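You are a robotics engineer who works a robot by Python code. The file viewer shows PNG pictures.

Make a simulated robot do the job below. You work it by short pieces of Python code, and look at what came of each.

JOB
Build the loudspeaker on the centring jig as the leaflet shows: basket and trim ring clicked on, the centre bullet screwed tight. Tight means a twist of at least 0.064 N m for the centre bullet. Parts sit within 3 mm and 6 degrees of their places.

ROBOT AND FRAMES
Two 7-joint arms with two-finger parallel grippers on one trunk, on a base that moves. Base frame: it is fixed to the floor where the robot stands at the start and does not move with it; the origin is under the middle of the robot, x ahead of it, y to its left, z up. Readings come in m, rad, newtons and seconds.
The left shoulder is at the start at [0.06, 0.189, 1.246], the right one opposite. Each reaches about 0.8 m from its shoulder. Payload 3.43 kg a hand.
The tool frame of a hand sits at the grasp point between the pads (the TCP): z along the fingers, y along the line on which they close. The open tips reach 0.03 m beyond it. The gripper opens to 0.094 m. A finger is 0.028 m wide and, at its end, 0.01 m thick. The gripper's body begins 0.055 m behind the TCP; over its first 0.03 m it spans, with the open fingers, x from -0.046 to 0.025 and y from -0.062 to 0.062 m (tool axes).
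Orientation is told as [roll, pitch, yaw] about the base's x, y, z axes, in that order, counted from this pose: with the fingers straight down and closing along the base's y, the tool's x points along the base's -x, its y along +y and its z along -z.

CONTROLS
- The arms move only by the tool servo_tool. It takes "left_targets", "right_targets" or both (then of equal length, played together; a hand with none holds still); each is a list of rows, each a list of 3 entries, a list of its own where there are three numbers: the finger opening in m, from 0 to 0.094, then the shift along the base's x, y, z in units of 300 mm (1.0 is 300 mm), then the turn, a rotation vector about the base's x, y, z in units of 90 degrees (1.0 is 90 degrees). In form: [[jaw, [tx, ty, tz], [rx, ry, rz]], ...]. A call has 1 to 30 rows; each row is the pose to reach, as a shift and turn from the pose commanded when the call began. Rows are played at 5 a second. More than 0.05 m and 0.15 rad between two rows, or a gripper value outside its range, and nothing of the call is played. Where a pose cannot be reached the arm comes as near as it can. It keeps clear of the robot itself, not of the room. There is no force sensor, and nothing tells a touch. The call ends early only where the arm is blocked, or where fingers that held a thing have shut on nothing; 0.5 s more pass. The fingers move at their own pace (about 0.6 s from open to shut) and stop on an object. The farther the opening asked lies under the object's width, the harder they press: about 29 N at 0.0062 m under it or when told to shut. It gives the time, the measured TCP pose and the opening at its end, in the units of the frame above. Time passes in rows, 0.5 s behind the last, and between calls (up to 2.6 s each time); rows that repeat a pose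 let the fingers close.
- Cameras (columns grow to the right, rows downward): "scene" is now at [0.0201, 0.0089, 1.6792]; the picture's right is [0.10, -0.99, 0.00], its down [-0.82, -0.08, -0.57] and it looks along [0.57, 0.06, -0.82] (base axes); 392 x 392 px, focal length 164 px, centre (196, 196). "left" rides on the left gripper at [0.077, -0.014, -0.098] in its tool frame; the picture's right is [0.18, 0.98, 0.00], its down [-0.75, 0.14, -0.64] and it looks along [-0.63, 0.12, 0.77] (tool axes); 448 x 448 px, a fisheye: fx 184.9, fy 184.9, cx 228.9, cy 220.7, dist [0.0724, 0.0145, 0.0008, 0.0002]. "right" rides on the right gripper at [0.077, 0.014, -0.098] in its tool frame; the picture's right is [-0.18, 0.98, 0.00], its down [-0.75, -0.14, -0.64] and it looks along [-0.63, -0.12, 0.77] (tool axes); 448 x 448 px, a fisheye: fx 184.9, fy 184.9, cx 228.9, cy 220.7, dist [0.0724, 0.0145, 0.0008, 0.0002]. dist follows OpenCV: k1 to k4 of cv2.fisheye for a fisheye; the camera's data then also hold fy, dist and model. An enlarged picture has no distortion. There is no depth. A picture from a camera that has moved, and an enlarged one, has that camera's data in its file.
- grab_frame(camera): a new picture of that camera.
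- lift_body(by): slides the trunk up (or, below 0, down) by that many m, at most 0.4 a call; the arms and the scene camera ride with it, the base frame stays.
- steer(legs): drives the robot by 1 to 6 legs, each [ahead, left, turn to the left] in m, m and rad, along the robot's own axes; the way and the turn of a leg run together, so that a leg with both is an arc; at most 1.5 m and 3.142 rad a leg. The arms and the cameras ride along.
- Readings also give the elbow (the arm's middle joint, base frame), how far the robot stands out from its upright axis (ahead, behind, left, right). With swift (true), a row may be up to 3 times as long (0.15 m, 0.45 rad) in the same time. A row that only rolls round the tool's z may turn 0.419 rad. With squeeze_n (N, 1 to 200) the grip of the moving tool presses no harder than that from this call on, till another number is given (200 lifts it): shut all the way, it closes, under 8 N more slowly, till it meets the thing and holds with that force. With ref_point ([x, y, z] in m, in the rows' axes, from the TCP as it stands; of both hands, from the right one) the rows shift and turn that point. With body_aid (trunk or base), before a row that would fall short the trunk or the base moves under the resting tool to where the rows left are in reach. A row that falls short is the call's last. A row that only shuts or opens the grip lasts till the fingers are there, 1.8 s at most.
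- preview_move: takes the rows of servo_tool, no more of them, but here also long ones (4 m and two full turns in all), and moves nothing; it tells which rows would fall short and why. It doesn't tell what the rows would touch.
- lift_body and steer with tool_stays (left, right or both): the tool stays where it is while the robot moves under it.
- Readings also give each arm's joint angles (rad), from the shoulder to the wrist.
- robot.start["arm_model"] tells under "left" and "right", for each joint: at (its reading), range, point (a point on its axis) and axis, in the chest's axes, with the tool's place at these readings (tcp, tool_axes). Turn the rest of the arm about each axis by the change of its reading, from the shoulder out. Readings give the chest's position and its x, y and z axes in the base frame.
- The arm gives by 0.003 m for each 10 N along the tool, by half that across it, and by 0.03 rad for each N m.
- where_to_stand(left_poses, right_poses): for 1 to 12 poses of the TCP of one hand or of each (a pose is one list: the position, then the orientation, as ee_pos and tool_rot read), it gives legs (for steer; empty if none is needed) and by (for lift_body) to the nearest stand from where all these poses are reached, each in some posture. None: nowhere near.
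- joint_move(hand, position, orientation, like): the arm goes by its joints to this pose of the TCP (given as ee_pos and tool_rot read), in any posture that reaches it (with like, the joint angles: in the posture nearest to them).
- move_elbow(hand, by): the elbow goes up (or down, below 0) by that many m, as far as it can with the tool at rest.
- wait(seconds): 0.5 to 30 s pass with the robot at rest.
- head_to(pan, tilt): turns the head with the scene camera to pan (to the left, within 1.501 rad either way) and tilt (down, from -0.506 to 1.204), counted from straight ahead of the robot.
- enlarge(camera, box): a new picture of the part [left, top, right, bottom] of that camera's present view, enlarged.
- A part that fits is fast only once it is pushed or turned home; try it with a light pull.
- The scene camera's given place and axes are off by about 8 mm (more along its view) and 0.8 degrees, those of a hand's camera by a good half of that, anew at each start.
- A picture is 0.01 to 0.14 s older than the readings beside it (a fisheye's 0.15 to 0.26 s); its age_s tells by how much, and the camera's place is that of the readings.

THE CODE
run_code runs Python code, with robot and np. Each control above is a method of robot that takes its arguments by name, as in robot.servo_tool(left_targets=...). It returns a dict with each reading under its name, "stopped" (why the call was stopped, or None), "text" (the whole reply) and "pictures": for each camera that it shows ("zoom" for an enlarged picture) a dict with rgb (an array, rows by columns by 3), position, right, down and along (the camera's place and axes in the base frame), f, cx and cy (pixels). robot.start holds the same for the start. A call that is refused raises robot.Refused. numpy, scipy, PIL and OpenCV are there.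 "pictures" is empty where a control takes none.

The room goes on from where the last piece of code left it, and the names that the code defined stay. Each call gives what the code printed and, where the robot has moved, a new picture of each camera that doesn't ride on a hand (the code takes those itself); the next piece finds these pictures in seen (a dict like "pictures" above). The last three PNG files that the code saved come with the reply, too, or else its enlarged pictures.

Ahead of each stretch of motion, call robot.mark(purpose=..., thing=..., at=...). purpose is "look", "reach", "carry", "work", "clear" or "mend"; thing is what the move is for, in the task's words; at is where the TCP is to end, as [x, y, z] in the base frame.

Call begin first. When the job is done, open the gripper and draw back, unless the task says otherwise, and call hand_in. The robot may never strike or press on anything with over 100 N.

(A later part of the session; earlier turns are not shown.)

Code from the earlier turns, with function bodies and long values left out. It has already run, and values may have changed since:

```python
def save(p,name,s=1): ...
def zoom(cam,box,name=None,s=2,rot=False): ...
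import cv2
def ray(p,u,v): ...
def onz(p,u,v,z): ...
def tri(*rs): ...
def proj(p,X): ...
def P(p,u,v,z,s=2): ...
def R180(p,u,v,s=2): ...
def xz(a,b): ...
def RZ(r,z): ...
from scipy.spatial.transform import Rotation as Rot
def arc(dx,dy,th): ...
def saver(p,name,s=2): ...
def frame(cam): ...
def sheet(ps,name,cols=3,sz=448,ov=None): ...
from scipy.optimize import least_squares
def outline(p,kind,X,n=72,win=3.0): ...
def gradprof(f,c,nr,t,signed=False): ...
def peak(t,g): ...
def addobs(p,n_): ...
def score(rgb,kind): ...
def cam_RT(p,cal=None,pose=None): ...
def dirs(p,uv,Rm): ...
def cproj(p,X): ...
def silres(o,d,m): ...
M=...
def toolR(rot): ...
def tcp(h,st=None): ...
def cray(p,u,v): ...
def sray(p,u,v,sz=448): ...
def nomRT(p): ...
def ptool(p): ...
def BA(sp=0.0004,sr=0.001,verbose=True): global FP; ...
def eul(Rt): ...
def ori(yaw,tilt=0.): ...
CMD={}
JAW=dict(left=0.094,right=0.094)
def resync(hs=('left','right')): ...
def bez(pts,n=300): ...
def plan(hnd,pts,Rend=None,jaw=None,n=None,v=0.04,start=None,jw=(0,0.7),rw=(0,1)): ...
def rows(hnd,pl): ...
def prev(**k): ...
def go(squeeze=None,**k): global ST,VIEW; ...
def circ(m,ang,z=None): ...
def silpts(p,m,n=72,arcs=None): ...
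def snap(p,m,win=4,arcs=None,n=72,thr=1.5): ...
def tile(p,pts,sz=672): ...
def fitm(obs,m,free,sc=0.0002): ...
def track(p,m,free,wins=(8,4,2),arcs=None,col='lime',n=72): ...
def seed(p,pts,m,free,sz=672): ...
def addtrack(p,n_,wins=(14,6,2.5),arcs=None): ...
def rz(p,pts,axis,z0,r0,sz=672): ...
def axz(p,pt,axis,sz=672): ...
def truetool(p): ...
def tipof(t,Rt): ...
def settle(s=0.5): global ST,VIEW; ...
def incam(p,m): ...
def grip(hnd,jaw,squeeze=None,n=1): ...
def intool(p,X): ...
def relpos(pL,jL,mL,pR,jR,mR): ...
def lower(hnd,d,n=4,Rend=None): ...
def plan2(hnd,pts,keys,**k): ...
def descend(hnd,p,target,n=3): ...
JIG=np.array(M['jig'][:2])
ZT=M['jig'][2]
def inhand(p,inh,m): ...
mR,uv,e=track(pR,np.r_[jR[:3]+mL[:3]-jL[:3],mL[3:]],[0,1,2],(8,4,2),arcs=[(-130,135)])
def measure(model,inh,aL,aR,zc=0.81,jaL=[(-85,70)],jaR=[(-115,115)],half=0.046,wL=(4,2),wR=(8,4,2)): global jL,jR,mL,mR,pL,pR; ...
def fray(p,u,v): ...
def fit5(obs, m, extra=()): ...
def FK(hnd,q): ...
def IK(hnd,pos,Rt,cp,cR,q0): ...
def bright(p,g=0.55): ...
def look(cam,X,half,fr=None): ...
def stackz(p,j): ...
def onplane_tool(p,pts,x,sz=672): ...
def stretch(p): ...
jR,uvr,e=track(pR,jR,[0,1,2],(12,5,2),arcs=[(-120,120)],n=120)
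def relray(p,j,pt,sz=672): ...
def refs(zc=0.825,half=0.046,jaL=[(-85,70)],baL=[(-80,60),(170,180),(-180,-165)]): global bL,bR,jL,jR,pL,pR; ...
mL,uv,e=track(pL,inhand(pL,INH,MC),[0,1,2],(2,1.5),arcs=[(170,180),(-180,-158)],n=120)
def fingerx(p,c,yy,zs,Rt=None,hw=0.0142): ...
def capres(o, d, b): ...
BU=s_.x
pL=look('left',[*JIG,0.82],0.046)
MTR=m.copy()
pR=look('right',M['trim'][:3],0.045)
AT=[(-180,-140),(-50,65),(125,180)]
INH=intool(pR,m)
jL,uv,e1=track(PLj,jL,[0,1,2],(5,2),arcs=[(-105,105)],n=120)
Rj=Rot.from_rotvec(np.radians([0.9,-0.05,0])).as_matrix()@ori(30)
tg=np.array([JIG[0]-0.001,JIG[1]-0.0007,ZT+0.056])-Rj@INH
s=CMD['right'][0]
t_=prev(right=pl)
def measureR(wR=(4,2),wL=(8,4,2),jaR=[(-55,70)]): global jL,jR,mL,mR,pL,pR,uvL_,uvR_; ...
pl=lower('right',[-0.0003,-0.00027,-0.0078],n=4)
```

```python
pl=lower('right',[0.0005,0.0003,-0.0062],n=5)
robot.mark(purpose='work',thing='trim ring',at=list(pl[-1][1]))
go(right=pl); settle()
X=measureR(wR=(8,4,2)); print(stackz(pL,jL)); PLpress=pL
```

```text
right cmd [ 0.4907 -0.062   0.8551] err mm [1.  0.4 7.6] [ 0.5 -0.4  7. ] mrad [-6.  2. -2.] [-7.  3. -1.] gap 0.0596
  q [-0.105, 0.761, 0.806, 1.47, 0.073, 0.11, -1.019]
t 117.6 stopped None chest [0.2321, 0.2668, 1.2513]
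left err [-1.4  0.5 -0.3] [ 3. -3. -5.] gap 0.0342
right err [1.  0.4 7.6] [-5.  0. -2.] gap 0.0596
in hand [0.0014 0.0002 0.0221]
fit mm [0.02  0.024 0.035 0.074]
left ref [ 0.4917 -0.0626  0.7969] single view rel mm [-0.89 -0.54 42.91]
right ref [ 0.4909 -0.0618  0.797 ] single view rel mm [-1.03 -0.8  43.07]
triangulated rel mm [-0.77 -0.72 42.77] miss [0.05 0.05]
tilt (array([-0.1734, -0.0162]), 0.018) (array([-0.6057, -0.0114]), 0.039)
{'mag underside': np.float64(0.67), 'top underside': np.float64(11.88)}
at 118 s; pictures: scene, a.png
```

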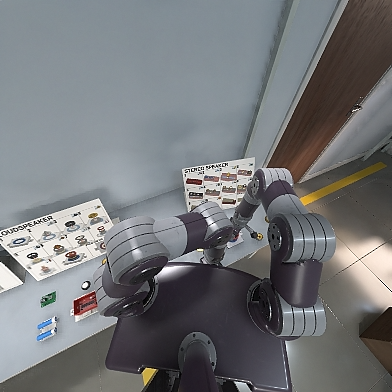

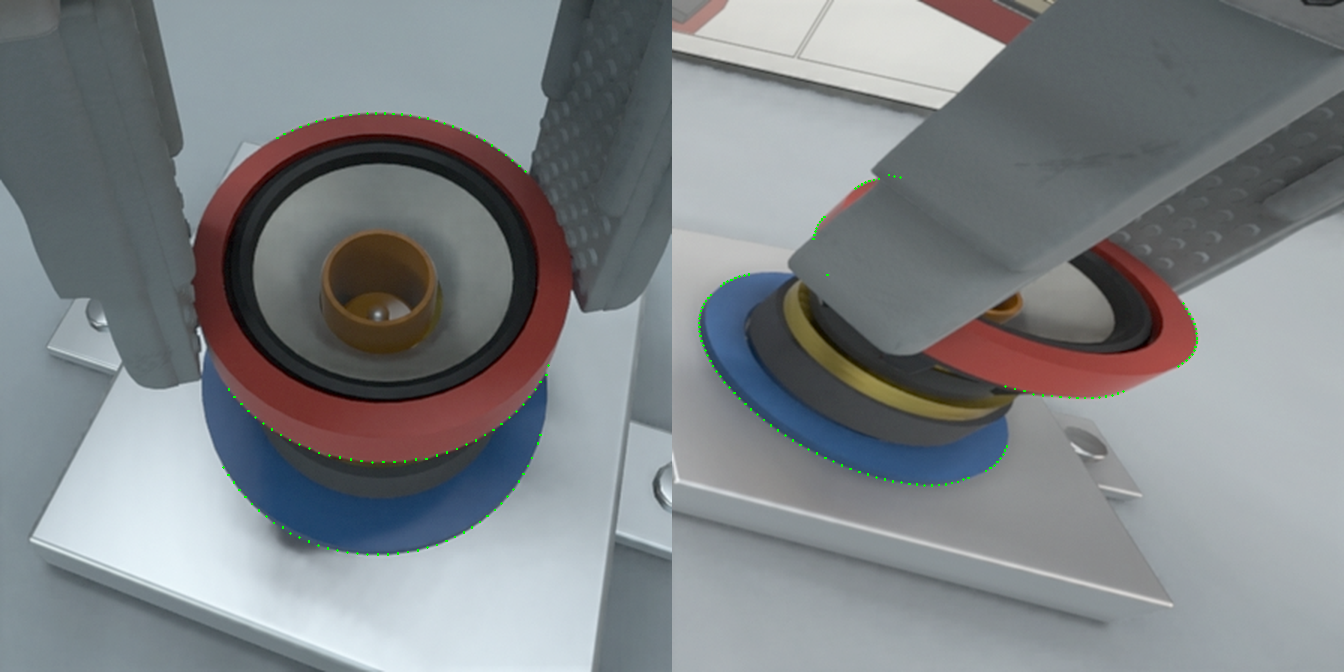

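```python
pl=lower('right',[0,0,0.0083],n=4)
robot.mark(purpose='work',thing='trim ring',at=list(pl[-1][1]))
go(right=pl); settle()
X=measureR(wR=(8,4,2)); print(stackz(pL,jL)); sheet([PLpress,pL],'a.png',cols=2,sz=672)
```

```text
right cmd [ 0.4907 -0.062   0.8634] err mm [0.4 1.7 0.2] [0.3 1.1 0.7] mrad [-5.  0. -2.] [-5.  2. -2.] gap 0.0596
  q [-0.106, 0.749, 0.813, 1.477, 0.084, 0.105, -1.026]
t 119.2 stopped None chest [0.234, 0.2651, 1.2524]
left err [-0.6 -0.1  0.6] [ 3. -1. -5.] gap 0.0342
right err [0.4 1.7 0.2] [-5.  0. -2.] gap 0.0596
in hand [0.0014 0.0002 0.0221]
fit mm [0.024 0.029 0.002 0.086]
left ref [ 0.4919 -0.0614  0.7979] single view rel mm [-1.17  0.09 44.1 ]
right ref [ 0.4907 -0.0609  0.7977] single view rel mm [-1.11 -0.26 44.26]
triangulated rel mm [-0.88 -0.19 43.9 ] miss [0. 0.]
tilt (array([-0.0656,  0.0004]), 0.025) (array([-0.6289, -0.0772]), 0.047)
{'mag underside': np.float64(0.66), 'top underside': np.float64(12.48)}
at 120 s; pictures: scene, a.png
```

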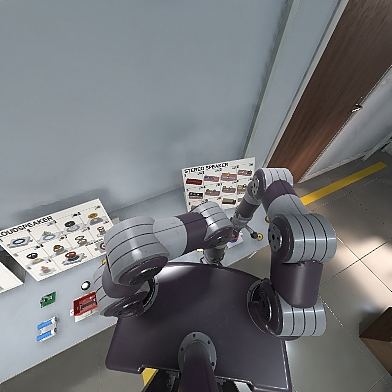

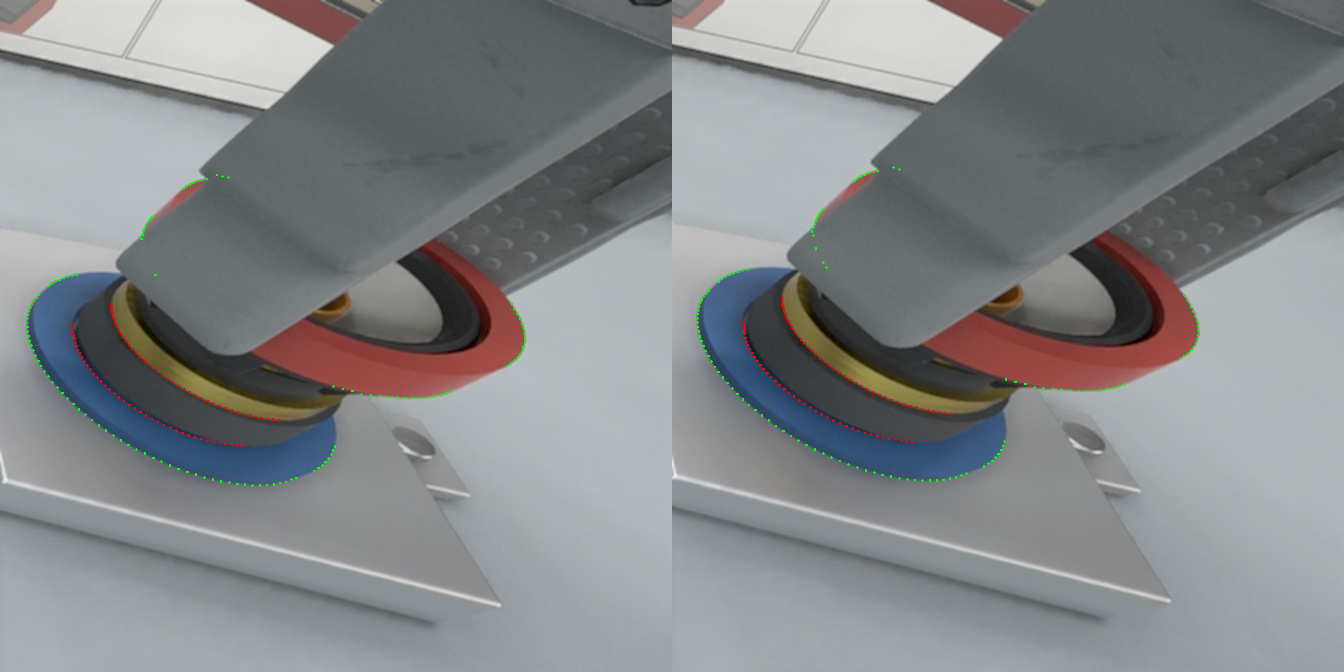

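```python
def rect(p,c,half=0.04,N=672):
    # picture re-aimed at c, upright
    o,Rm=cam_RT(p); a=(c-o); D=np.linalg.norm(a); a/=D; r_=np.cross(a,[0,0,1.]); r_/=np.linalg.norm(r_); d_=np.cross(a,r_)
    g=(np.arange(N)+.5-N/2)/N*2*half; U,V=np.meshgrid(g,g); Xs=c+U[...,None]*r_+V[...,None]*d_
    uv=cproj(p,Xs.reshape(-1,3)).reshape(N,N,2).astype('float32')-.5
    return dict(rgb=np.clip(cv2.remap(p['rgb'].astype('float32'),uv[...,0],uv[...,1],cv2.INTER_CUBIC),0,255),cam='scene')
j0,_,e=track(PLpress,jL,[0,1,2],(10,4,2),arcs=[(-105,105)],n=120)
A=rect(PLpress,j0[:3]+[0,0,0.02]); Bq=rect(pL,jL[:3]+[0,0,0.02])
def shift(A,B,box):
    x0,y0,x1,y1=box; a=A['rgb'][y0:y1,x0:x1]; b=B['rgb'][y0-20:y1+20,x0:x1]
    e=[np.mean((b[k:k+y1-y0]-b[k:k+y1-y0].mean()-a+a.mean())**2) for k in range(41)]; return -(np.argmin(e)-20)*80/672
print('jig',shift(A,Bq,(280,600,400,645)),'top plate',shift(A,Bq,(280,440,400,490)),'ring',shift(A,Bq,(440,230,520,370)))
sheet([A,Bq],'a.png',cols=2,sz=672)
```

```text
jig -0.23809523809523808 top plate 0.5952380952380952 ring 0.8333333333333334
at 120 s; pictures: a.png
```

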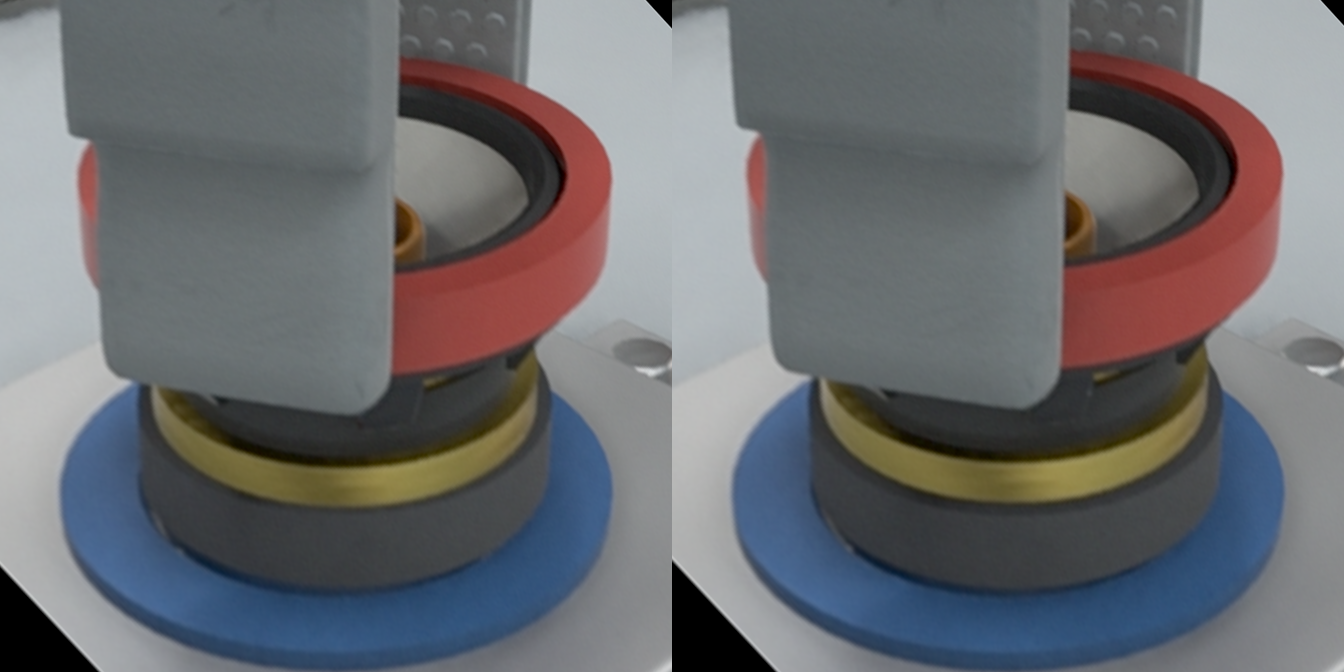

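```python
pl=lower('right',[0.0006,0,-0.0024],n=2)
robot.mark(purpose='work',thing='trim ring',at=list(pl[-1][1]))
go(right=pl); settle()
X=measureR(wR=(8,4,2)); print(stackz(pL,jL))
s=CMD['right'][0]; tR=np.array([0.428,-0.225,0.868]); JAW['right']=0.094
pr=plan('right',[s+[0,0,0.045],[0.47,-0.14,0.90],tR],ori(83,30),n=13,rw=(0.2,1)); JAW['right']=0
print(np.array([x[1] for x in pr])); print(prev(right=pr), max(np.linalg.norm(np.diff([x[2] for x in rows('right',pr)],axis=0),axis=1))*np.pi/2)
```

```text
right cmd [ 0.4913 -0.062   0.861 ] err mm [0.5 1.4 1.6] [1.2 0.7 1.2] mrad [-4.  3. -2.] [-4.  3. -3.] gap 0.0596
  q [-0.108, 0.756, 0.81, 1.471, 0.08, 0.11, -1.023]
t 120.3 stopped None chest [0.2339, 0.2651, 1.2525]
left err [-0.6 -0.2  0.5] [ 3. -1. -5.] gap 0.0342
right err [0.7 1.4 1.6] [-4.  3. -2.] gap 0.0596
in hand [0.0014 0.0002 0.0221]
fit mm [0.02  0.019 0.024 0.099]
left ref [ 0.492  -0.0614  0.7979] single view rel mm [-0.3  -0.03 42.97]
right ref [ 0.4917 -0.0613  0.7969] single view rel mm [-0.31 -0.3  43.1 ]
triangulated rel mm [-0.11 -0.23 42.81] miss [0.02 0.02]
tilt (array([-0.0391, -0.0446]), 0.019) (array([-0.6617,  0.1381]), 0.05)
{'mag underside': np.float64(0.68), 'top underside': np.float64(12.02)}
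[[ 0.491  -0.0629  0.8689]
 [ 0.4896 -0.0679  0.879 ]
 [ 0.4862 -0.0789  0.8874]
 [ 0.4814 -0.0941  0.892 ]
 [ 0.4755 -0.1112  0.8934]
 [ 0.469  -0.1292  0.8925]
 [ 0.4622 -0.1473  0.89  ]
 [ 0.4552 -0.1648  0.8865]
 [ 0.4483 -0.1811  0.8824]
 [ 0.4418 -0.1958  0.8781]
 [ 0.436  -0.2083  0.874 ]
 [ 0.4313 -0.2182  0.8705]
 [ 0.428  -0.225   0.868 ]]
every row is in reach 0.13064829770252312
at 121 s; pictures: scene, a.png
```

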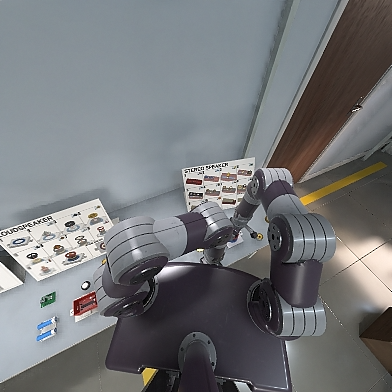

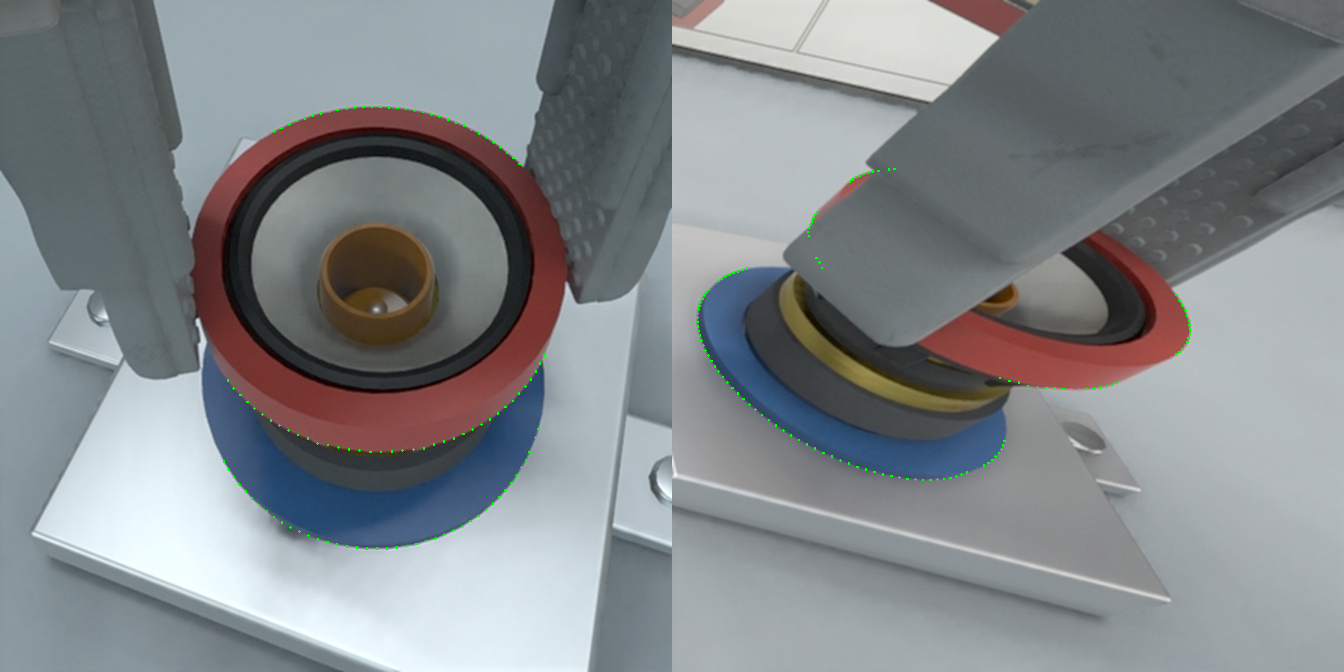

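```python
PRtrim,jRtrim=pR,jR.copy()
def bulpts(p,b,zr=(0,1),dome=(-90,90),foot=None,tilt=(0,0)):
    # outline points and normals of a domed cylinder: b = dome centre, radius, length of the cylinder
    o,_=cam_RT(p); c=np.array(b[:3]); E=Rot.from_rotvec([*tilt,0]).as_matrix(); ax=E[:,2]; v=o-c; D=np.linalg.norm(v); v/=D
    sd=np.cross(ax,v); sd/=np.linalg.norm(sd); up=np.cross(v,sd); fw=np.cross(sd,ax); P3=[];N3=[]
    Dh=(o-c)@fw; k=b[3]/Dh
    if zr:
        for sg in(1,-1):
            for f_ in np.linspace(*zr,16): n=sg*sd*np.sqrt(1-k*k)+fw*k; P3.append(c-ax*f_*b[4]+n*b[3]); N3.append(n)
    if dome:
        for a in np.radians(np.linspace(*dome,20)): n=np.sin(a)*sd+np.cos(a)*up; P3.append(c+n*b[3]); N3.append(n)
    if foot:
        for a in np.radians(np.linspace(*foot,16)): n=np.sin(a)*sd+np.cos(a)*fw; P3.append(c-ax*b[4]+n*b[3]); N3.append(n)
    P3=np.array(P3); uv=cproj(p,P3); nr=cproj(p,P3+np.array(N3)*1e-4)-uv
    return uv,nr/np.linalg.norm(nr,axis=1)[:,None]
def snappts(p,uv,nr,win,thr=1.5):
    f=p['rgb'].astype(float); t=np.arange(-win,win+.01,.1); out=[]
    for c,k in zip(uv,nr):
        g=gradprof(f,c-.5,k,t); i=np.argmax(g)
        if g[i]>thr and 2<i<len(t)-3: out.append(c+k*t[i])
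    return np.array(out)
def bulfit(obs,b,free):
    b=np.array(list(b)+[0,0][:7-len(b)],float); ds=[]
    for p,uv,*sh in obs: o,Rm=cam_RT(p); ds.append((o+(sh[0] if sh else 0),dirs(p,uv,Rm)))
    def f(x):
        bb=b.copy(); bb[free]=x; E=Rot.from_rotvec([bb[5],bb[6],0]).as_matrix()
        return np.concatenate([capres(E.T@(o-bb[:3]),d@E,[0,0,0,bb[3],-bb[4]]) for o,d in ds])
    xs=np.array([.001]*5+[.03]*2)[free]
    s=least_squares(f,b[free],x_scale=xs,loss='soft_l1',f_scale=.0003); s=least_squares(f,s.x,x_scale=xs,loss='cauchy',f_scale=.0001); b[free]=s.x
    return b,round(float(np.median(abs(s.fun)))*1000,3)
def bultrack(p,b,free,wins,**k):
    for w in wins:
        uv=snappts(p,*bulpts(p,b,tilt=tuple(b[5:7]) if len(b)>5 else (0,0),**k),w); b,e=bulfit([(p,uv)],b,free)
    p.setdefault('ov',[]).append((uv,'lime')); return b,uv,e
pB=look('left',[*BU[:2],0.80],0.03)
b0=[*BU[:4],BU[2]-BU[4]]
b,uv,e=bultrack(pB,b0,[0,1],(16,8),zr=(0,0.9),foot=(-70,70)); pB['ov']=[]
b,uvB,e=bultrack(pB,b,[0,1,2,4],(6,3,2),zr=(0,0.9),foot=(-70,70)); print(b,e)
for r_ in(0.0075,0.0076,0.0077,0.0078): bb,e=bulfit([(pB,uvB)],[*b[:3],r_,b[4]],[0,1,2,4]); print(r_,bb,'foot',bb[2]-bb[4],intool(pB,bb))
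q=look('left',M['yr'][:3],0.04); my,uv,e=track(q,M['yr'],[0,1,2],(10,4,2)); print(my,M['yr'],e)
sheet([pB,q],'a.png',cols=2,sz=672)
```

```text
[0.4012 0.1251 0.8141 0.0076 0.0279 0.     0.    ] 0.022
0.0075 [0.4006 0.1249 0.8153 0.0075 0.0277 0.     0.    ] foot 0.787632576140721 [0.0027 0.0001 0.0426]
0.0076 [0.4015 0.1252 0.8134 0.0076 0.028  0.     0.    ] foot 0.7853811212168306 [0.0017 0.0004 0.0445]
0.0077 [0.4024 0.1256 0.8115 0.0077 0.0284 0.     0.    ] foot 0.7831296847818543 [0.0008 0.0006 0.0463]
0.0078 [0.4033 0.126  0.8097 0.0078 0.0288 0.     0.    ] foot 0.780878265354137 [-0.0002  0.0009  0.0482]
[ 0.5119  0.1231  0.7971  0.026  -0.0114] [ 0.5168  0.1246  0.7918  0.026  -0.0114] 0.00010420173011876227
at 121 s; pictures: a.png
```

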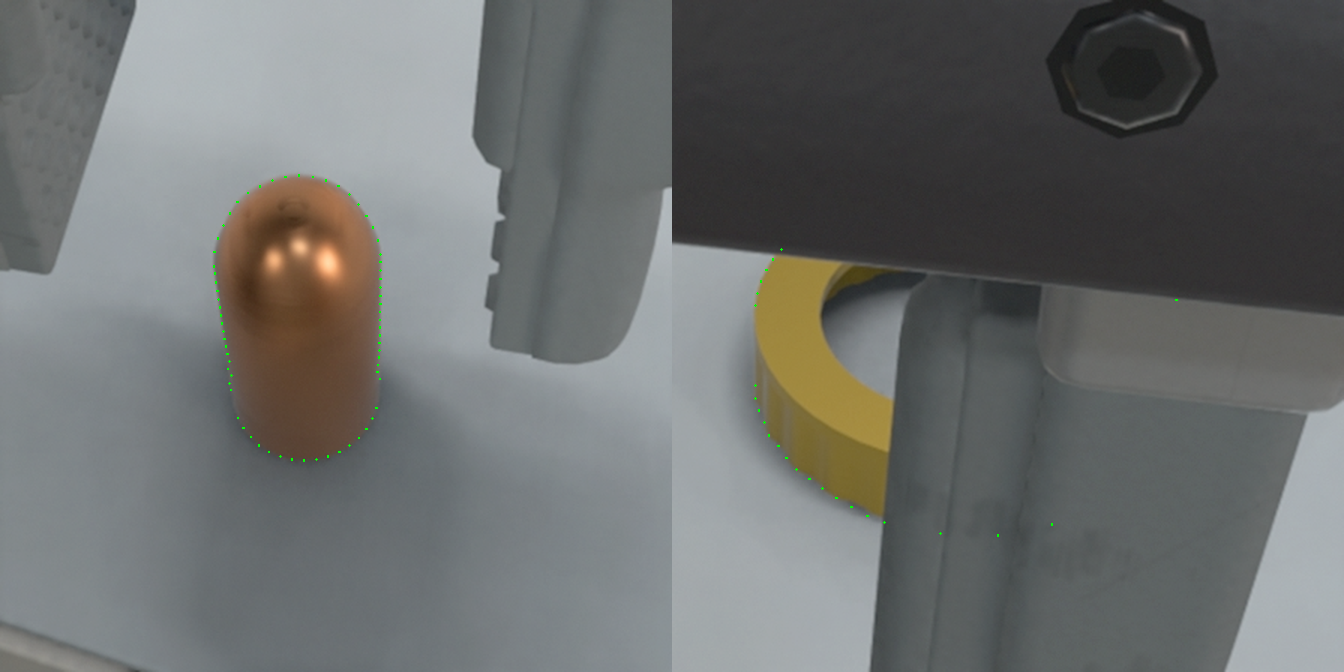

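```python
BB=bb.copy()
s=CMD['right'][0]
robot.mark(purpose='clear',thing='trim ring',at=list(tR))
grip('right',0.094)
pr=plan('right',[s+[0,0,0.055],[0.47,-0.14,0.905],tR],ori(83,30),n=13,rw=(0.2,1))
pl=descend('left',pB,[BB[0],BB[1],BB[2]-BB[4]+0.0257],n=6); pl=[(JAW['left'],)+CMD['left']]*7+pl
t_=prev(left=pl,right=pr); print(t_); assert t_.startswith('every')
robot.mark(purpose='reach',thing='centre bullet',at=list(pl[-1][1]))
go(left=pl,right=pr); settle()
pB=look('left',[*BU[:2],0.80],0.03); pR2=look('right',[*BU[:2],0.80],0.035); pR=look('right',[*JIG,0.82],0.046); pL=look('left',[*JIG,0.82],0.05)
b,uv,e=bultrack(pB,BB,[0,1],(16,8),zr=(0,0.9),foot=(-70,70)); pB['ov']=[]
b,uvB,e=bultrack(pB,b,[0,1,2],(6,3,2),zr=(0,0.9),foot=(-70,70)); print(b,e,intool(pB,b))
sheet([pB,pR2,pR,rect(pL,np.r_[JIG,0.82])],'a.png',cols=2,sz=672)
```

```text
right cmd [ 0.4913 -0.062   0.861 ] err mm [0.5 0.9 0. ] [1.  1.1 0.9] mrad [-1.  1. -1.] [-4.  4. -2.] gap 0.0941
  q [-0.106, 0.757, 0.812, 1.468, 0.091, 0.112, -1.033]
t 121.5 stopped None chest [0.234, 0.2651, 1.2525]
d mm [  0.1   0.9 -21.3]
every row is in reach
left cmd [0.4029 0.1265 0.8367] err mm [ 0.3 -1.2  0.8] [ 0.2 -0.5 -0.2] mrad [ 3. -1. -5.] [ 2.  0. -7.] gap 0.0342
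  q [-0.962, 0.572, 1.244, 1.299, -0.033, 0.024, 1.656]
right cmd [ 0.428 -0.225  0.868] err mm [1.2 1.  2.6] [1.5 0.9 0.9] mrad [-0.  4.  2.] [2. 4. 2.] gap 0.0941
  q [0.524, 1.129, 0.543, 0.972, 0.368, 0.965, -2.787]
t 124.7 stopped None chest [0.2334, 0.2646, 1.2513]
left err [ 0.4 -1.7  0.8] [ 5. -0. -5.] gap 0.0342
right err [1.3 0.7 2.4] [-0.  4. -0.] gap 0.0941
[0.4026 0.126  0.8089 0.0078 0.0288 0.     0.    ] 0.031 [0.0004 0.0004 0.0276]
at 125 s; pictures: scene, a.png
```

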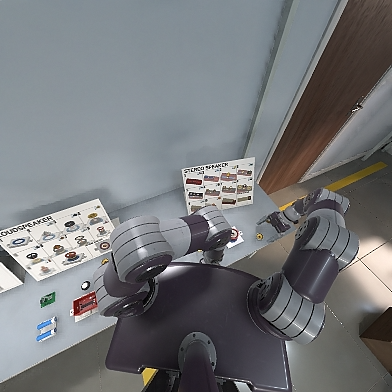

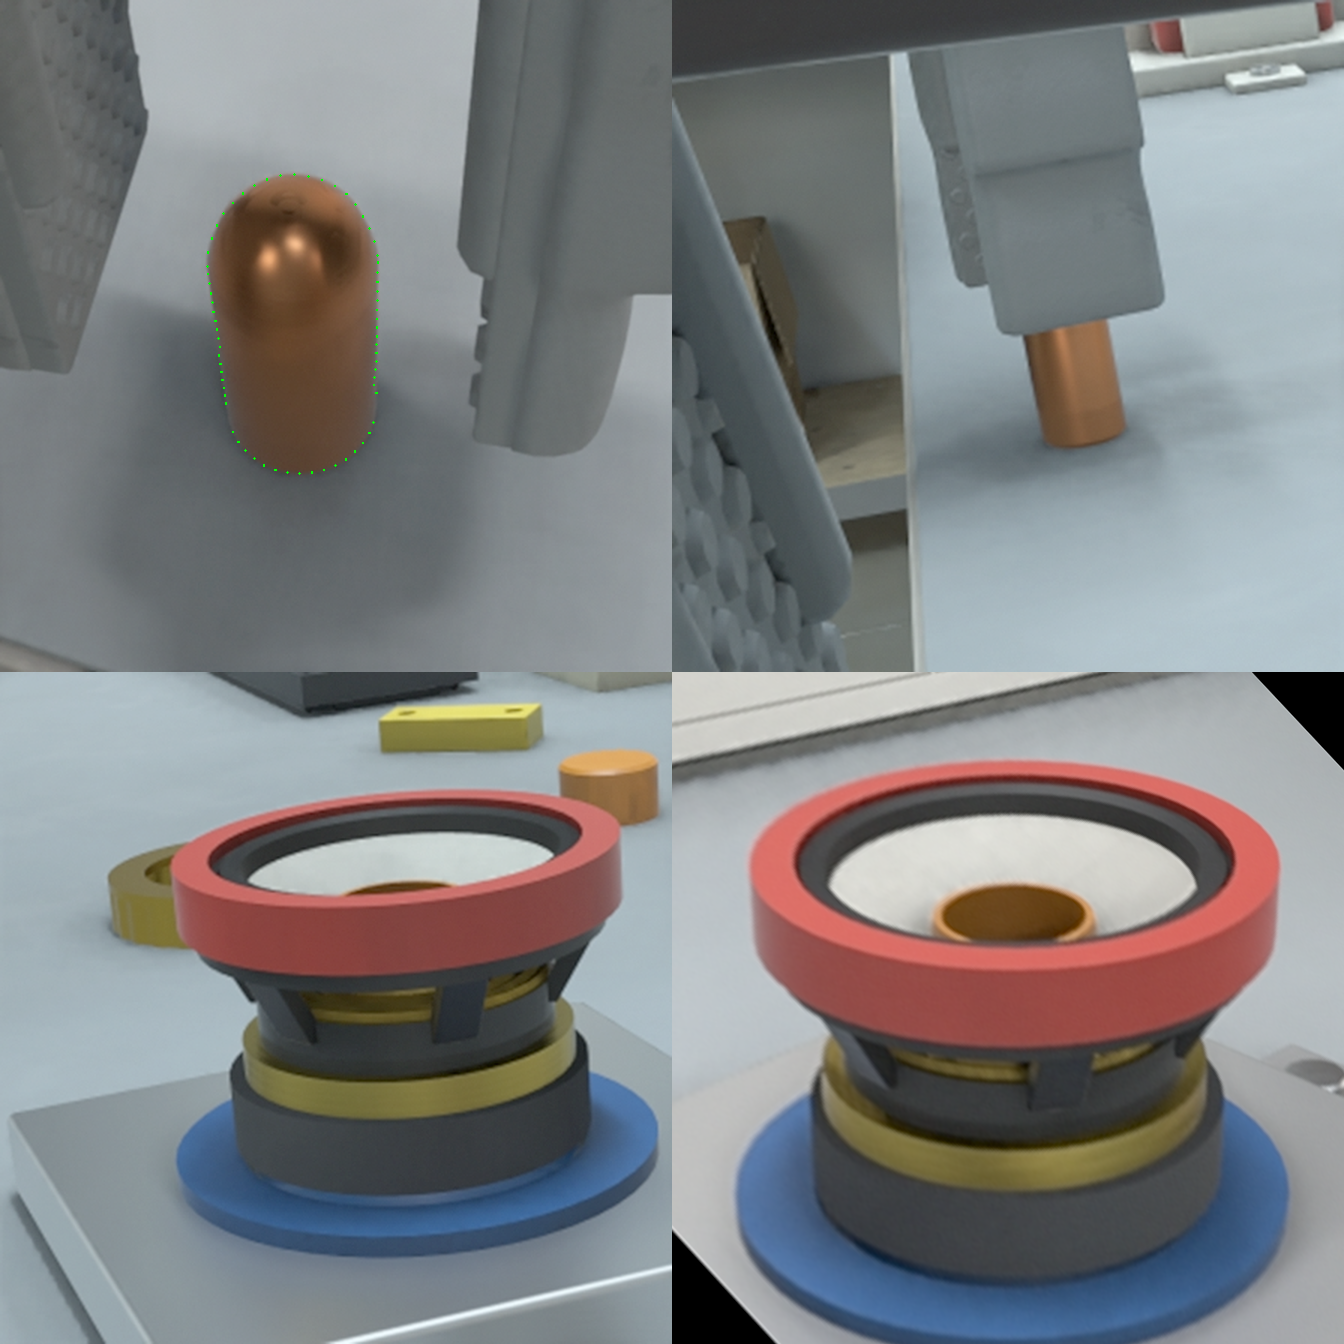

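```python
b2,uv,e=bultrack(pR2,b,[0,2],(12,6,3,2),zr=(0.45,0.95),dome=None,foot=(-70,70)); print(b2,e)
foot=b2[:3]-[0,0,b2[4]]; Rt=truetool(pB)[1]
print('finger x',fingerx(pR2,foot,-0.024,np.arange(0.030,0.034,0.001),Rt))
for pt,yy in (((1085,321),-0.024),((1020,335),-0.024),((1150,309),-0.024),((975,286),0.0171),((955,270),0.027),((1164,290),-0.026),((996,320),-0.0171)):
    o,d=relray(pR2,foot,pt); o=Rt.T@o; d=Rt.T@d; print(pt,((o+d*(yy-o[1])/d[1])*1000).round(1))
jR,uvr,e=track(pR,M['jig'],[0,2],(14,6),arcs=[(-115,115)],n=120); pR['ov']=[]; jR,uvr,e=track(pR,jR,[0,1,2],(5,2),arcs=[(-115,115)],n=120)
jL,uvr,e=track(pL,jL,[0,1,2],(12,5,2),arcs=[(-105,105)],n=120)
for nm,dz,sh,aa in (('ring',0.0428,MTR[3:],None),('tube',0.0355,[0.00845,0],[(-180,-120),(120,180)])):
    a1,uv,e1=track(pL,np.r_[jL[:2],jL[2]+dz,sh],[0,1,2],(4,2),arcs=None if aa is None else [(-180,-50),(50,180)],n=120,col='blue'); 
    q,jq=(pR,jR) if nm=='ring' else (PRtrim,jRtrim)
    a2,uv,e2=track(q,np.r_[jq[:2],jq[2]+dz,sh],[0,1,2],(3,2),n=120,col='blue'); print(nm,e1,e2); relpos(pL,jL,a1,q,jq,a2)
o,d=relray(PRtrim,jRtrim,(377,304)); print('stud',(o+d*(0.0207-o[2])/d[2])*1000)
PRdone,jRdone=pR,jR.copy()
sheet([pR2,pL,PRtrim],'a.png')
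```

```text
[0.4033 0.126  0.8095 0.0078 0.0288 0.     0.    ] 0.108
finger x (array([ 14.93, -14.64]), 0.15)
(1085, 321) [ -0.  -24.  -27.3]
(1020, 335) [ 11.3 -24.  -27.1]
(1150, 309) [-11.6 -24.  -27.1]
(975, 286) [ 12.4  17.1 -27.8]
(955, 270) [ 14.3  27.  -29.3]
(1164, 290) [-14.2 -26.  -30.5]
(996, 320) [ 14.  -17.1 -28.9]
ring 6.309472623776576e-05 5.928235796270019e-05
left ref [ 0.4912 -0.0615  0.7971] single view rel mm [-0.6   0.16 43.18]
right ref [ 0.4921 -0.0609  0.7973] single view rel mm [-0.3  -1.36 43.15]
triangulated rel mm [ 0.   -0.42 42.87] miss [0.04 0.04]
tube 8.183752428130367e-06 2.33104102506064e-05
left ref [ 0.4912 -0.0615  0.7971] single view rel mm [ 2.44 -2.63 33.76]
right ref [ 0.4917 -0.0613  0.7969] single view rel mm [ 0.4  -0.29 34.83]
triangulated rel mm [ 0.16 -0.36 35.23] miss [0. 0.]
stud [ 1.6192 -0.1794 20.7   ]
at 125 s; pictures: a.png
```

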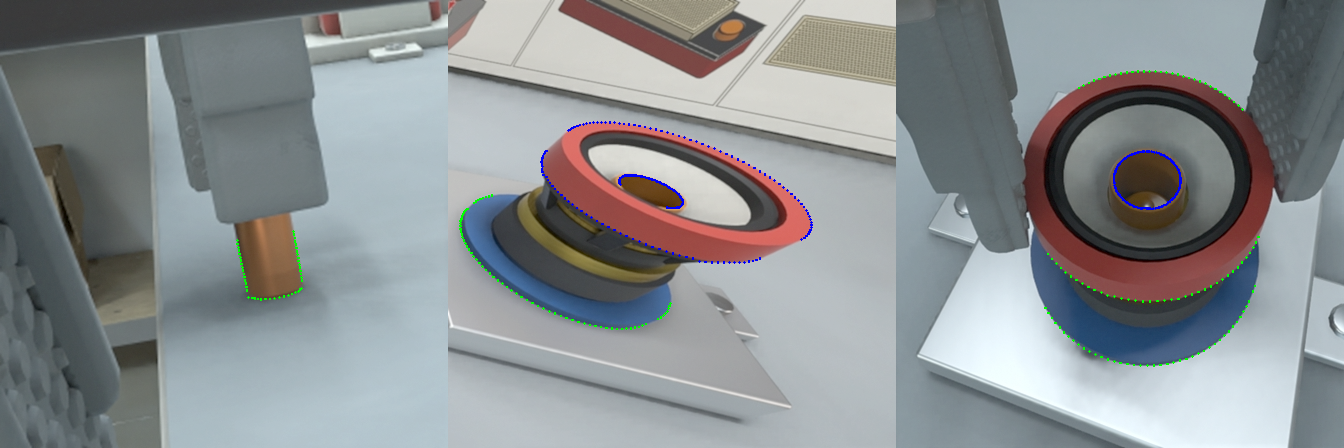

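```python
s,Rs=CMD['left']; tg=s+[-0.0001,0.0004,-0.0013]
robot.mark(purpose='reach',thing='centre bullet',at=list(tg))
go(left=[(0.028,tg,Rs),(0.022,tg,Rs),(0.0,tg,Rs)]); settle()
pB=look('left',[*BU[:2],0.80],0.03); pR2=look('right',[*BU[:2],0.80],0.035)
b2,uv,e=bultrack(pR2,b2,[0,2],(8,4,2),zr=(0.45,0.95),dome=None,foot=(-70,70)); print(b2,e, bulfit([(pR2,uv)],b2,[0,2,6]))
foot=b2[:3]-[0,0,b2[4]]; Rt=truetool(pB)[1]
print('finger x',fingerx(pR2,foot,-0.014,np.arange(0.029,0.033,0.001),Rt))
def tipz(p,c,yy,z0,Rt=None,w=2.5):
    Rt=CMD['left'][1] if Rt is None else Rt; f=p['rgb'].astype(float); zs=[]
    for x in np.linspace(-0.005,0.005,7):
        a=cproj(p,c+Rt@[x,yy,-z0])[0]; b=cproj(p,c+Rt@[x,yy,-z0-0.001])[0]; k=np.linalg.norm(b-a); t=np.arange(-w*k,w*k,.1)
        g=gradprof(f,a-.5,(b-a)/k,t); zs.append(z0*1000+t[np.argmax(g)]/k)
    return round(float(np.median(zs)),2)
print('tip above foot',tipz(pR2,foot,-0.014,0.026,Rt))
sheet([pB,pR2],'a.png',cols=2,sz=672)
```

```text
left cmd [0.4028 0.1269 0.8354] err mm [-0.5 -1.4  1.1] [ 0.5 -2.  -0.2] mrad [-2.  1.  3.] [-5.  1.  4.] gap 0.0144
  q [-0.962, 0.581, 1.243, 1.3, -0.014, 0.012, 1.648]
t 126.2 stopped None chest [0.2335, 0.2643, 1.2513]
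left err [-0.5 -1.4  1.1] [-2.  1.  3.] gap 0.0144
right err [1.3 0.7 2.3] [-0.  4. -0.] gap 0.0941
[0.4032 0.126  0.8096 0.0078 0.0288 0.     0.    ] 0.108 (array([0.4034, 0.126 , 0.8096, 0.0078, 0.0288, 0.    , 0.0119]), 0.093)
finger x (array([ 15.29, -14.36]), 0.46)
tip above foot 25.37
at 127 s; pictures: scene, a.png
```

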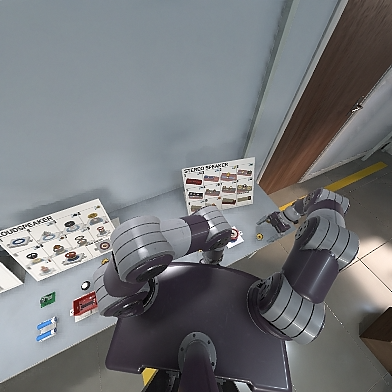

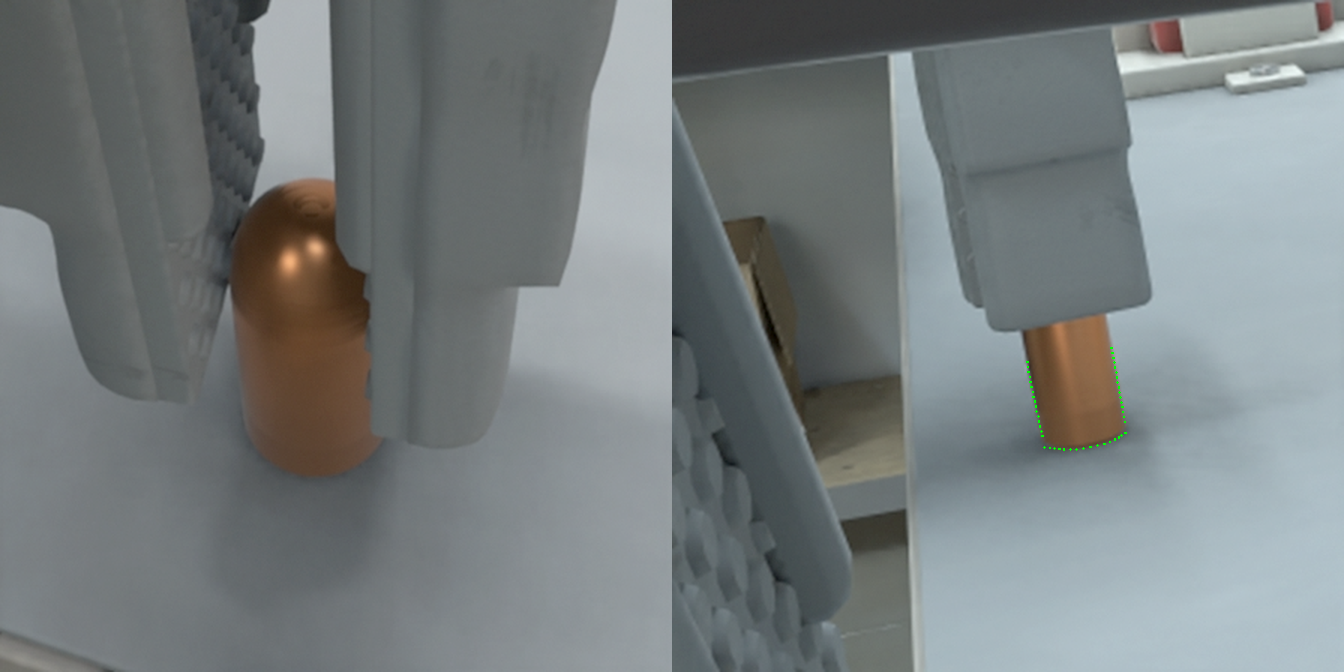

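```python
b,uv,e=bultrack(pB,np.r_[inhand(pB,np.array([0,0,0.0265]),BB)],[0,1],(8,4,2),zr=None,dome=(-90,15),foot=(-80,55)); print(intool(pB,b),e)
INH=np.array([-0.0002,0,0.0266]); ERR=np.array([0.0003,-0.0008,-0.0003])
Rj=ori(82,0); tg=np.array([JIG[0]+0.0001,JIG[1]-0.0003,ZT+0.046+0.0288])-Rj@INH-ERR
s=CMD['left'][0]
pl=plan('left',[s+[0,0,0.08],[0.45,0.03,0.94],tg+[0,0,0.04],tg],Rj,n=15,rw=(0.06,0.95))
print(np.array([x[1] for x in pl])[[0,1,2,-5,-4,-3,-2,-1]],max(np.linalg.norm(np.diff([x[2] for x in rows('left',pl)],axis=0),axis=1))*np.pi/2)
t_=prev(left=pl); print(t_); assert t_.startswith('every')
robot.mark(purpose='carry',thing='centre bullet',at=list(tg))
go(left=pl); settle()
def refs2(zc=0.832):
    global pL,pR,jR,rL,rR
    pL=look('left',[*JIG,0.835],0.042); pR=look('right',[*JIG,zc],0.046)
    jR,uvr,e0=track(pR,jR,[0,1,2],(10,5,2),arcs=[(-115,115)],n=120)
    rR,uv,e2=track(pR,np.r_[jR[:2],jR[2]+0.0428,MTR[3:]],[0,1,2],(6,3,2),arcs=[(-120,120)],n=120,col='blue')
    aa=[(-85,65),(165,180),(-180,-162)]
    rL,uv,e1=track(pL,np.r_[JIG,ZT+0.0428,MTR[3:]],[0,1],(14,6),arcs=aa,n=120); pL['ov']=[]
    rL,uv,e1=track(pL,rL,[0,1,2],(5,2),arcs=aa,n=120,col='blue'); print('fits',np.round(np.array([e0,e1,e2])*1000,3),'ring by right',(rR-jR)[:3]*1000,'ring by left',rL[:3])
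refs2()
bL,uvL,e=bultrack(pL,inhand(pL,intool(pB,b),BB),[0,1],(5,2),zr=None,dome=(-90,15),foot=(-80,55)); print(intool(pL,bL),e)
bR,uvR,e=bultrack(pR,np.r_[rR[:3]+bL[:3]-rL[:3],BB[3:]],[0,2],(10,5,2),zr=(0.35,0.95),dome=None,foot=(-70,70)); print(e)
sheet([pL,pR],'a.png',cols=2,sz=672)
```

```text
[-0.      0.0002  0.0265] 0.047
[[ 0.4031  0.1264  0.8445]
 [ 0.4043  0.1239  0.857 ]
 [ 0.4071  0.118   0.8715]
 [ 0.4734 -0.0217  0.927 ]
 [ 0.481  -0.0381  0.9234]
 [ 0.4871 -0.0513  0.917 ]
 [ 0.4908 -0.0592  0.9078]
 [ 0.4916 -0.0611  0.899 ]] 0.12563930203919427
every row is in reach
left cmd [ 0.4916 -0.0611  0.899 ] err mm [-0.5 -1.2 -0.4] [ 1.7 -1.7 -0.2] mrad [ 6. -4.  1.] [ 3. -6. -1.] gap 0.0144
  q [-0.808, 0.932, 0.696, 0.878, -0.009, 0.634, 2.775]
t 130.2 stopped None chest [0.2327, 0.264, 1.2517]
left err [-0.3 -1.  -0.5] [ 6. -4. -0.] gap 0.0144
right err [1.4 0.6 2.3] [-0.  4. -0.] gap 0.0941
fits [0.033 0.031 0.055] ring by right [-0.3074 -1.3489 43.1435] ring by left [ 0.4938 -0.0626  0.8404]
[-0.0001  0.0002  0.0265] 0.049
0.106
at 131 s; pictures: scene, a.png
```

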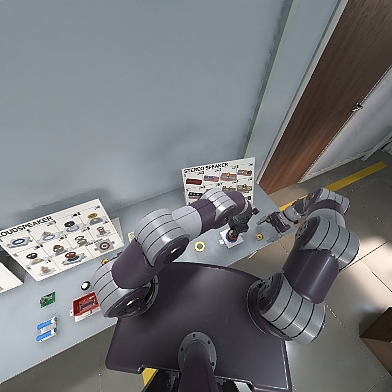

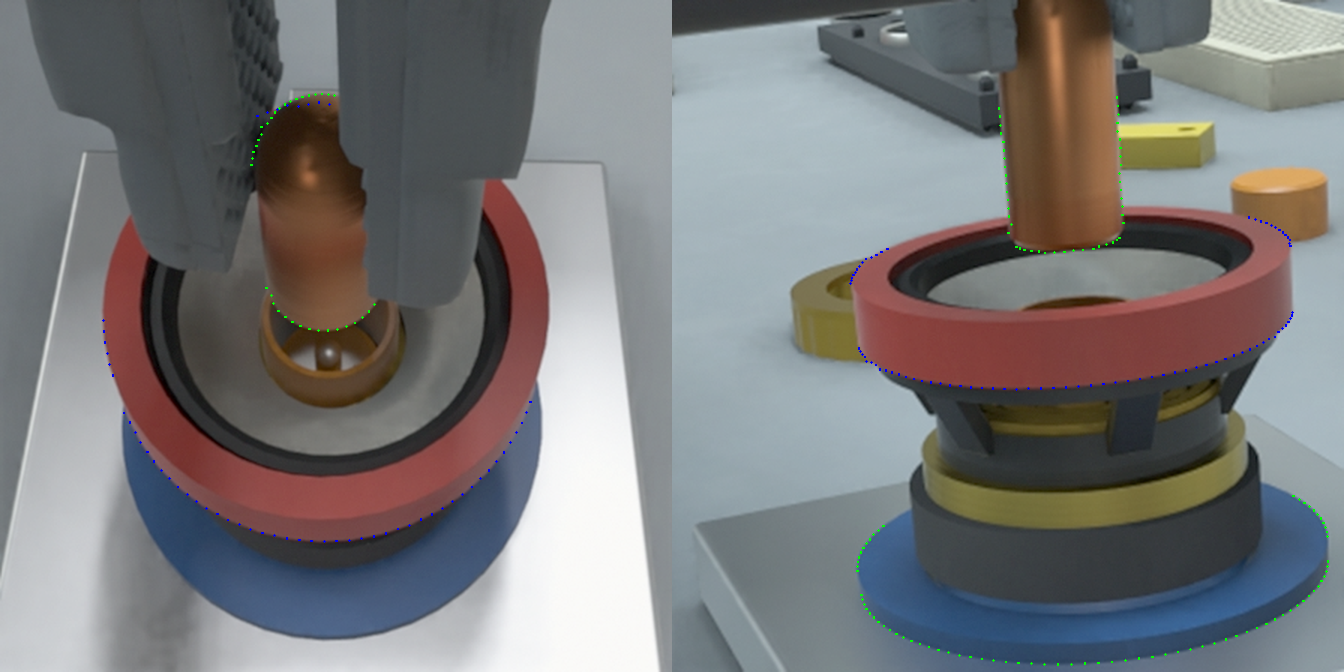

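```python
RING=np.array([0,-0.00042,0.04287])
jL,uvj,e=track(pL,np.r_[rL[:3]-RING,M['jig'][3:]],[0,1,2],(5,2),arcs=[(-85,85)],n=120); print('ring vs jig by left',(rL-jL)[:3]*1000,e)
for ref in (rL[:3]-RING,jL[:3]):
    for free in([0,1,2],[0,1,2,5,6]):
        bj,e=bulfit([(pL,uvL,-ref),(pR,uvR,-jR[:3])],np.r_[bL[:3]-ref,BB[3:5]],free)
        E=Rot.from_rotvec([bj[5],bj[6],0]).as_matrix(); print('dome',bj[:3]*1000,'foot',(bj[:3]-E[:,2]*bj[4])*1000,'tilt',np.degrees(bj[5:]),e)
tb,uv,e=track(pL,np.r_[rL[:2],rL[2]-0.0076,0.00845,0],[0,1],(4,2),arcs=[(-100,100)],col='red'); print('tube',((tb-rL)[:3]+RING)*1000,e)
o,d=relray(pL,rL[:3]-RING,(328.5,355)); print('stud',(o+d*(0.0217-o[2])/d[2])*1000, tri((o,d),relray(PRtrim,jRtrim,(377,308))))
```

```text
ring vs jig by left [-0.1191 -0.5733 43.071 ] 2.006301951021361e-05
dome [ 0.1591 -0.0671 74.6683] foot [ 0.1591 -0.0671 45.8848] tilt [0. 0.] 0.122
dome [ 0.0708  0.0266 74.6382] foot [ 0.1976 -0.1757 45.8557] tilt [-0.4027 -0.2523] 0.116
dome [ 0.1782 -0.0724 74.6667] foot [ 0.1782 -0.0724 45.8832] tilt [0. 0.] 0.163
dome [-0.0662  0.0261 74.6236] foot [ 0.2197 -0.2526 45.8428] tilt [-0.5547 -0.569 ] 0.13
tube [ 0.2494 -0.5349 35.27  ] 5.133235912561408e-05
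stud [-0.0663 -0.7891 21.7   ] (array([ 0.    , -0.0008,  0.0221]), [0.00016357624353008165, 0.00016357624353009994])
at 131 s; pictures: none, as the robot has not moved
```

```python
INHB=intool(pL,np.r_[bL[:3]]); OFFB=np.array([0.0002,-0.00015,0.07465])-(bL[:3]-rL[:3]+RING); print(OFFB)
def bstate(show=True):
    refs2()
    c=inhand(pL,INHB,BB)[:3]-rL[:3]+RING; t,Rt=truetool(pL)
    print('hand: tip rel',((tipof(t,Rt)-rL[:3]+RING)*1000).round(2),' foot if no slip',((c+OFFB-[0,0,BB[4]])*1000).round(2))
    b,uv,e=bultrack(pL,inhand(pL,INHB,BB),[2],(8,4,2),zr=None,dome=(-70,15)); print('dome in tool',(intool(pL,b)*1000).round(2),e)
    if show: sheet([pL,pR],'a.png',cols=2,sz=672)
pl=lower('left',[-0.00005,-0.0003,-0.0140],n=4)
robot.mark(purpose='carry',thing='centre bullet',at=list(pl[-1][1]))
go(left=pl); settle(); bstate()
```

```text
[ 0.0004 -0.     -0.0001]
left cmd [ 0.4916 -0.0614  0.885 ] err mm [-0.5 -0.3 -1.5] [-0.3 -2.  -1.6] mrad [ 1. -0. -2.] [-1.  0. -2.] gap 0.0144
  q [-0.806, 0.977, 0.689, 0.853, 0.0, 0.618, 2.763]
t 131.9 stopped None chest [0.2329, 0.264, 1.2517]
left err [-0.5 -0.3 -1.3] [ 1. -0. -2.] gap 0.0144
right err [1.4 0.6 2.3] [-0.  4. -0.] gap 0.0941
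fits [0.039 0.033 0.057] ring by right [-0.3264 -1.4291 43.1825] ring by left [ 0.4913 -0.0632  0.8393]
hand: tip rel [-0.06 -0.62 57.1 ]  foot if no slip [ 0.16 -0.54 31.74]
dome in tool [-0.08  0.16 25.9 ] 0.07
at 132 s; pictures: scene, a.png
```

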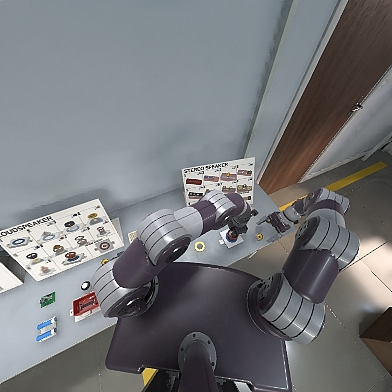

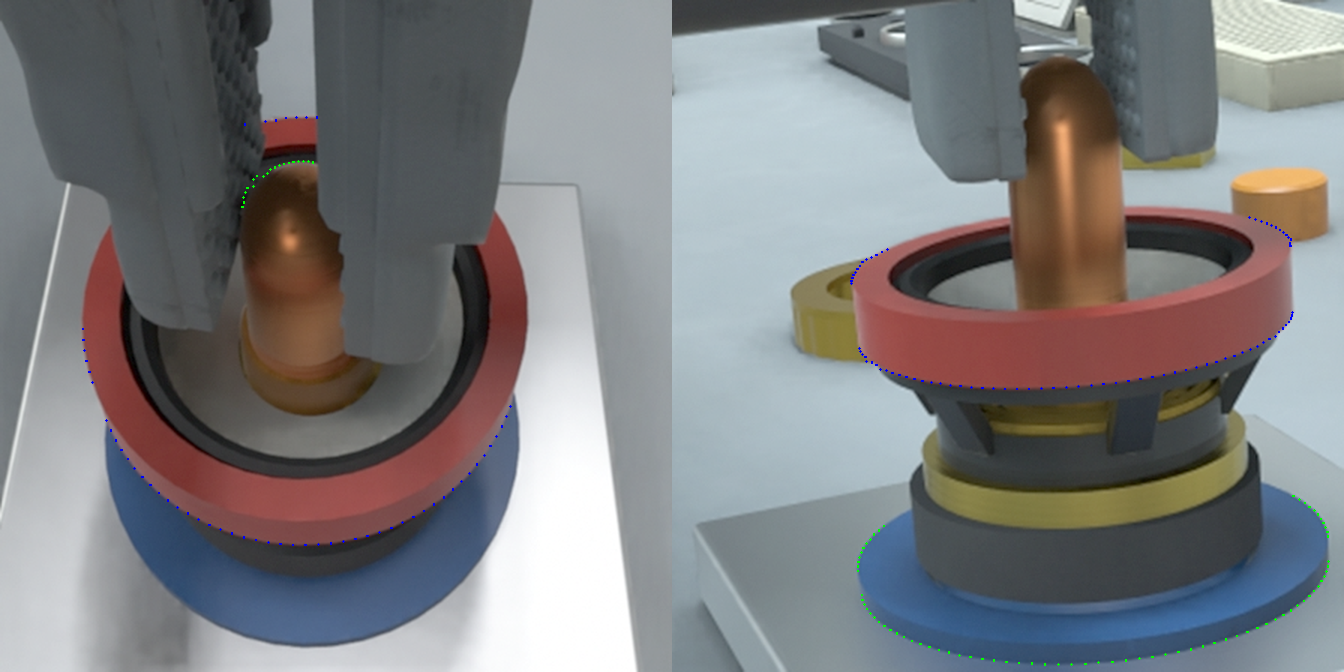

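```python
def domez(z0,w=(8,4,2),dome=(-50,60)):
    b,uv,e=bultrack(pR,np.r_[jR[:2]+[0.0001,-0.0005],jR[2]+z0+BB[4],BB[3:]],[0,2],w,zr=None,dome=dome); return ((b[:3]-jR[:3]-[0,0,BB[4]])*1000).round(2),e
print('foot by dome',domez(0.0317))
ZF=CMD['left'][0][2]-0.0317   # commanded z at which the unloaded foot is at 0
pl=lower('left',[0,0,-0.0135],n=5)
robot.mark(purpose='carry',thing='centre bullet',at=list(pl[-1][1]))
go(left=pl); settle(); bstate(False); print('foot by dome',domez(0.0195,(14,5,2))); sheet([pL,pR],'a.png',cols=2,sz=672)
```

```text
foot by dome (array([ 0.65, -0.5 , 33.7 ]), 0.153)
left cmd [ 0.4916 -0.0614  0.8715] err mm [ 0.9 -0.5  1.8] [-0.  -1.3  1. ] mrad [-3. -3. -1.] [-3. -4. -1.] gap 0.0144
  q [-0.808, 1.019, 0.681, 0.829, -0.005, 0.609, 2.77]
t 133.6 stopped None chest [0.2336, 0.2648, 1.2514]
left err [ 1.  -0.7  1.8] [-1. -1. -1.] gap 0.0144
right err [1.3 0.9 2.4] [-0.  4. -0.] gap 0.0941
fits [0.032 0.04  0.181] ring by right [-0.195  -2.5252 43.3781] ring by left [ 0.4921 -0.0632  0.8407]
hand: tip rel [-0.38 -0.16 44.73]  foot if no slip [-0.17 -0.08 19.37]
dome in tool [-0.08  0.16 26.57] 0.164
foot by dome (array([ 0.28, -0.5 , 22.11]), 0.128)
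at 134 s; pictures: scene, a.png
```

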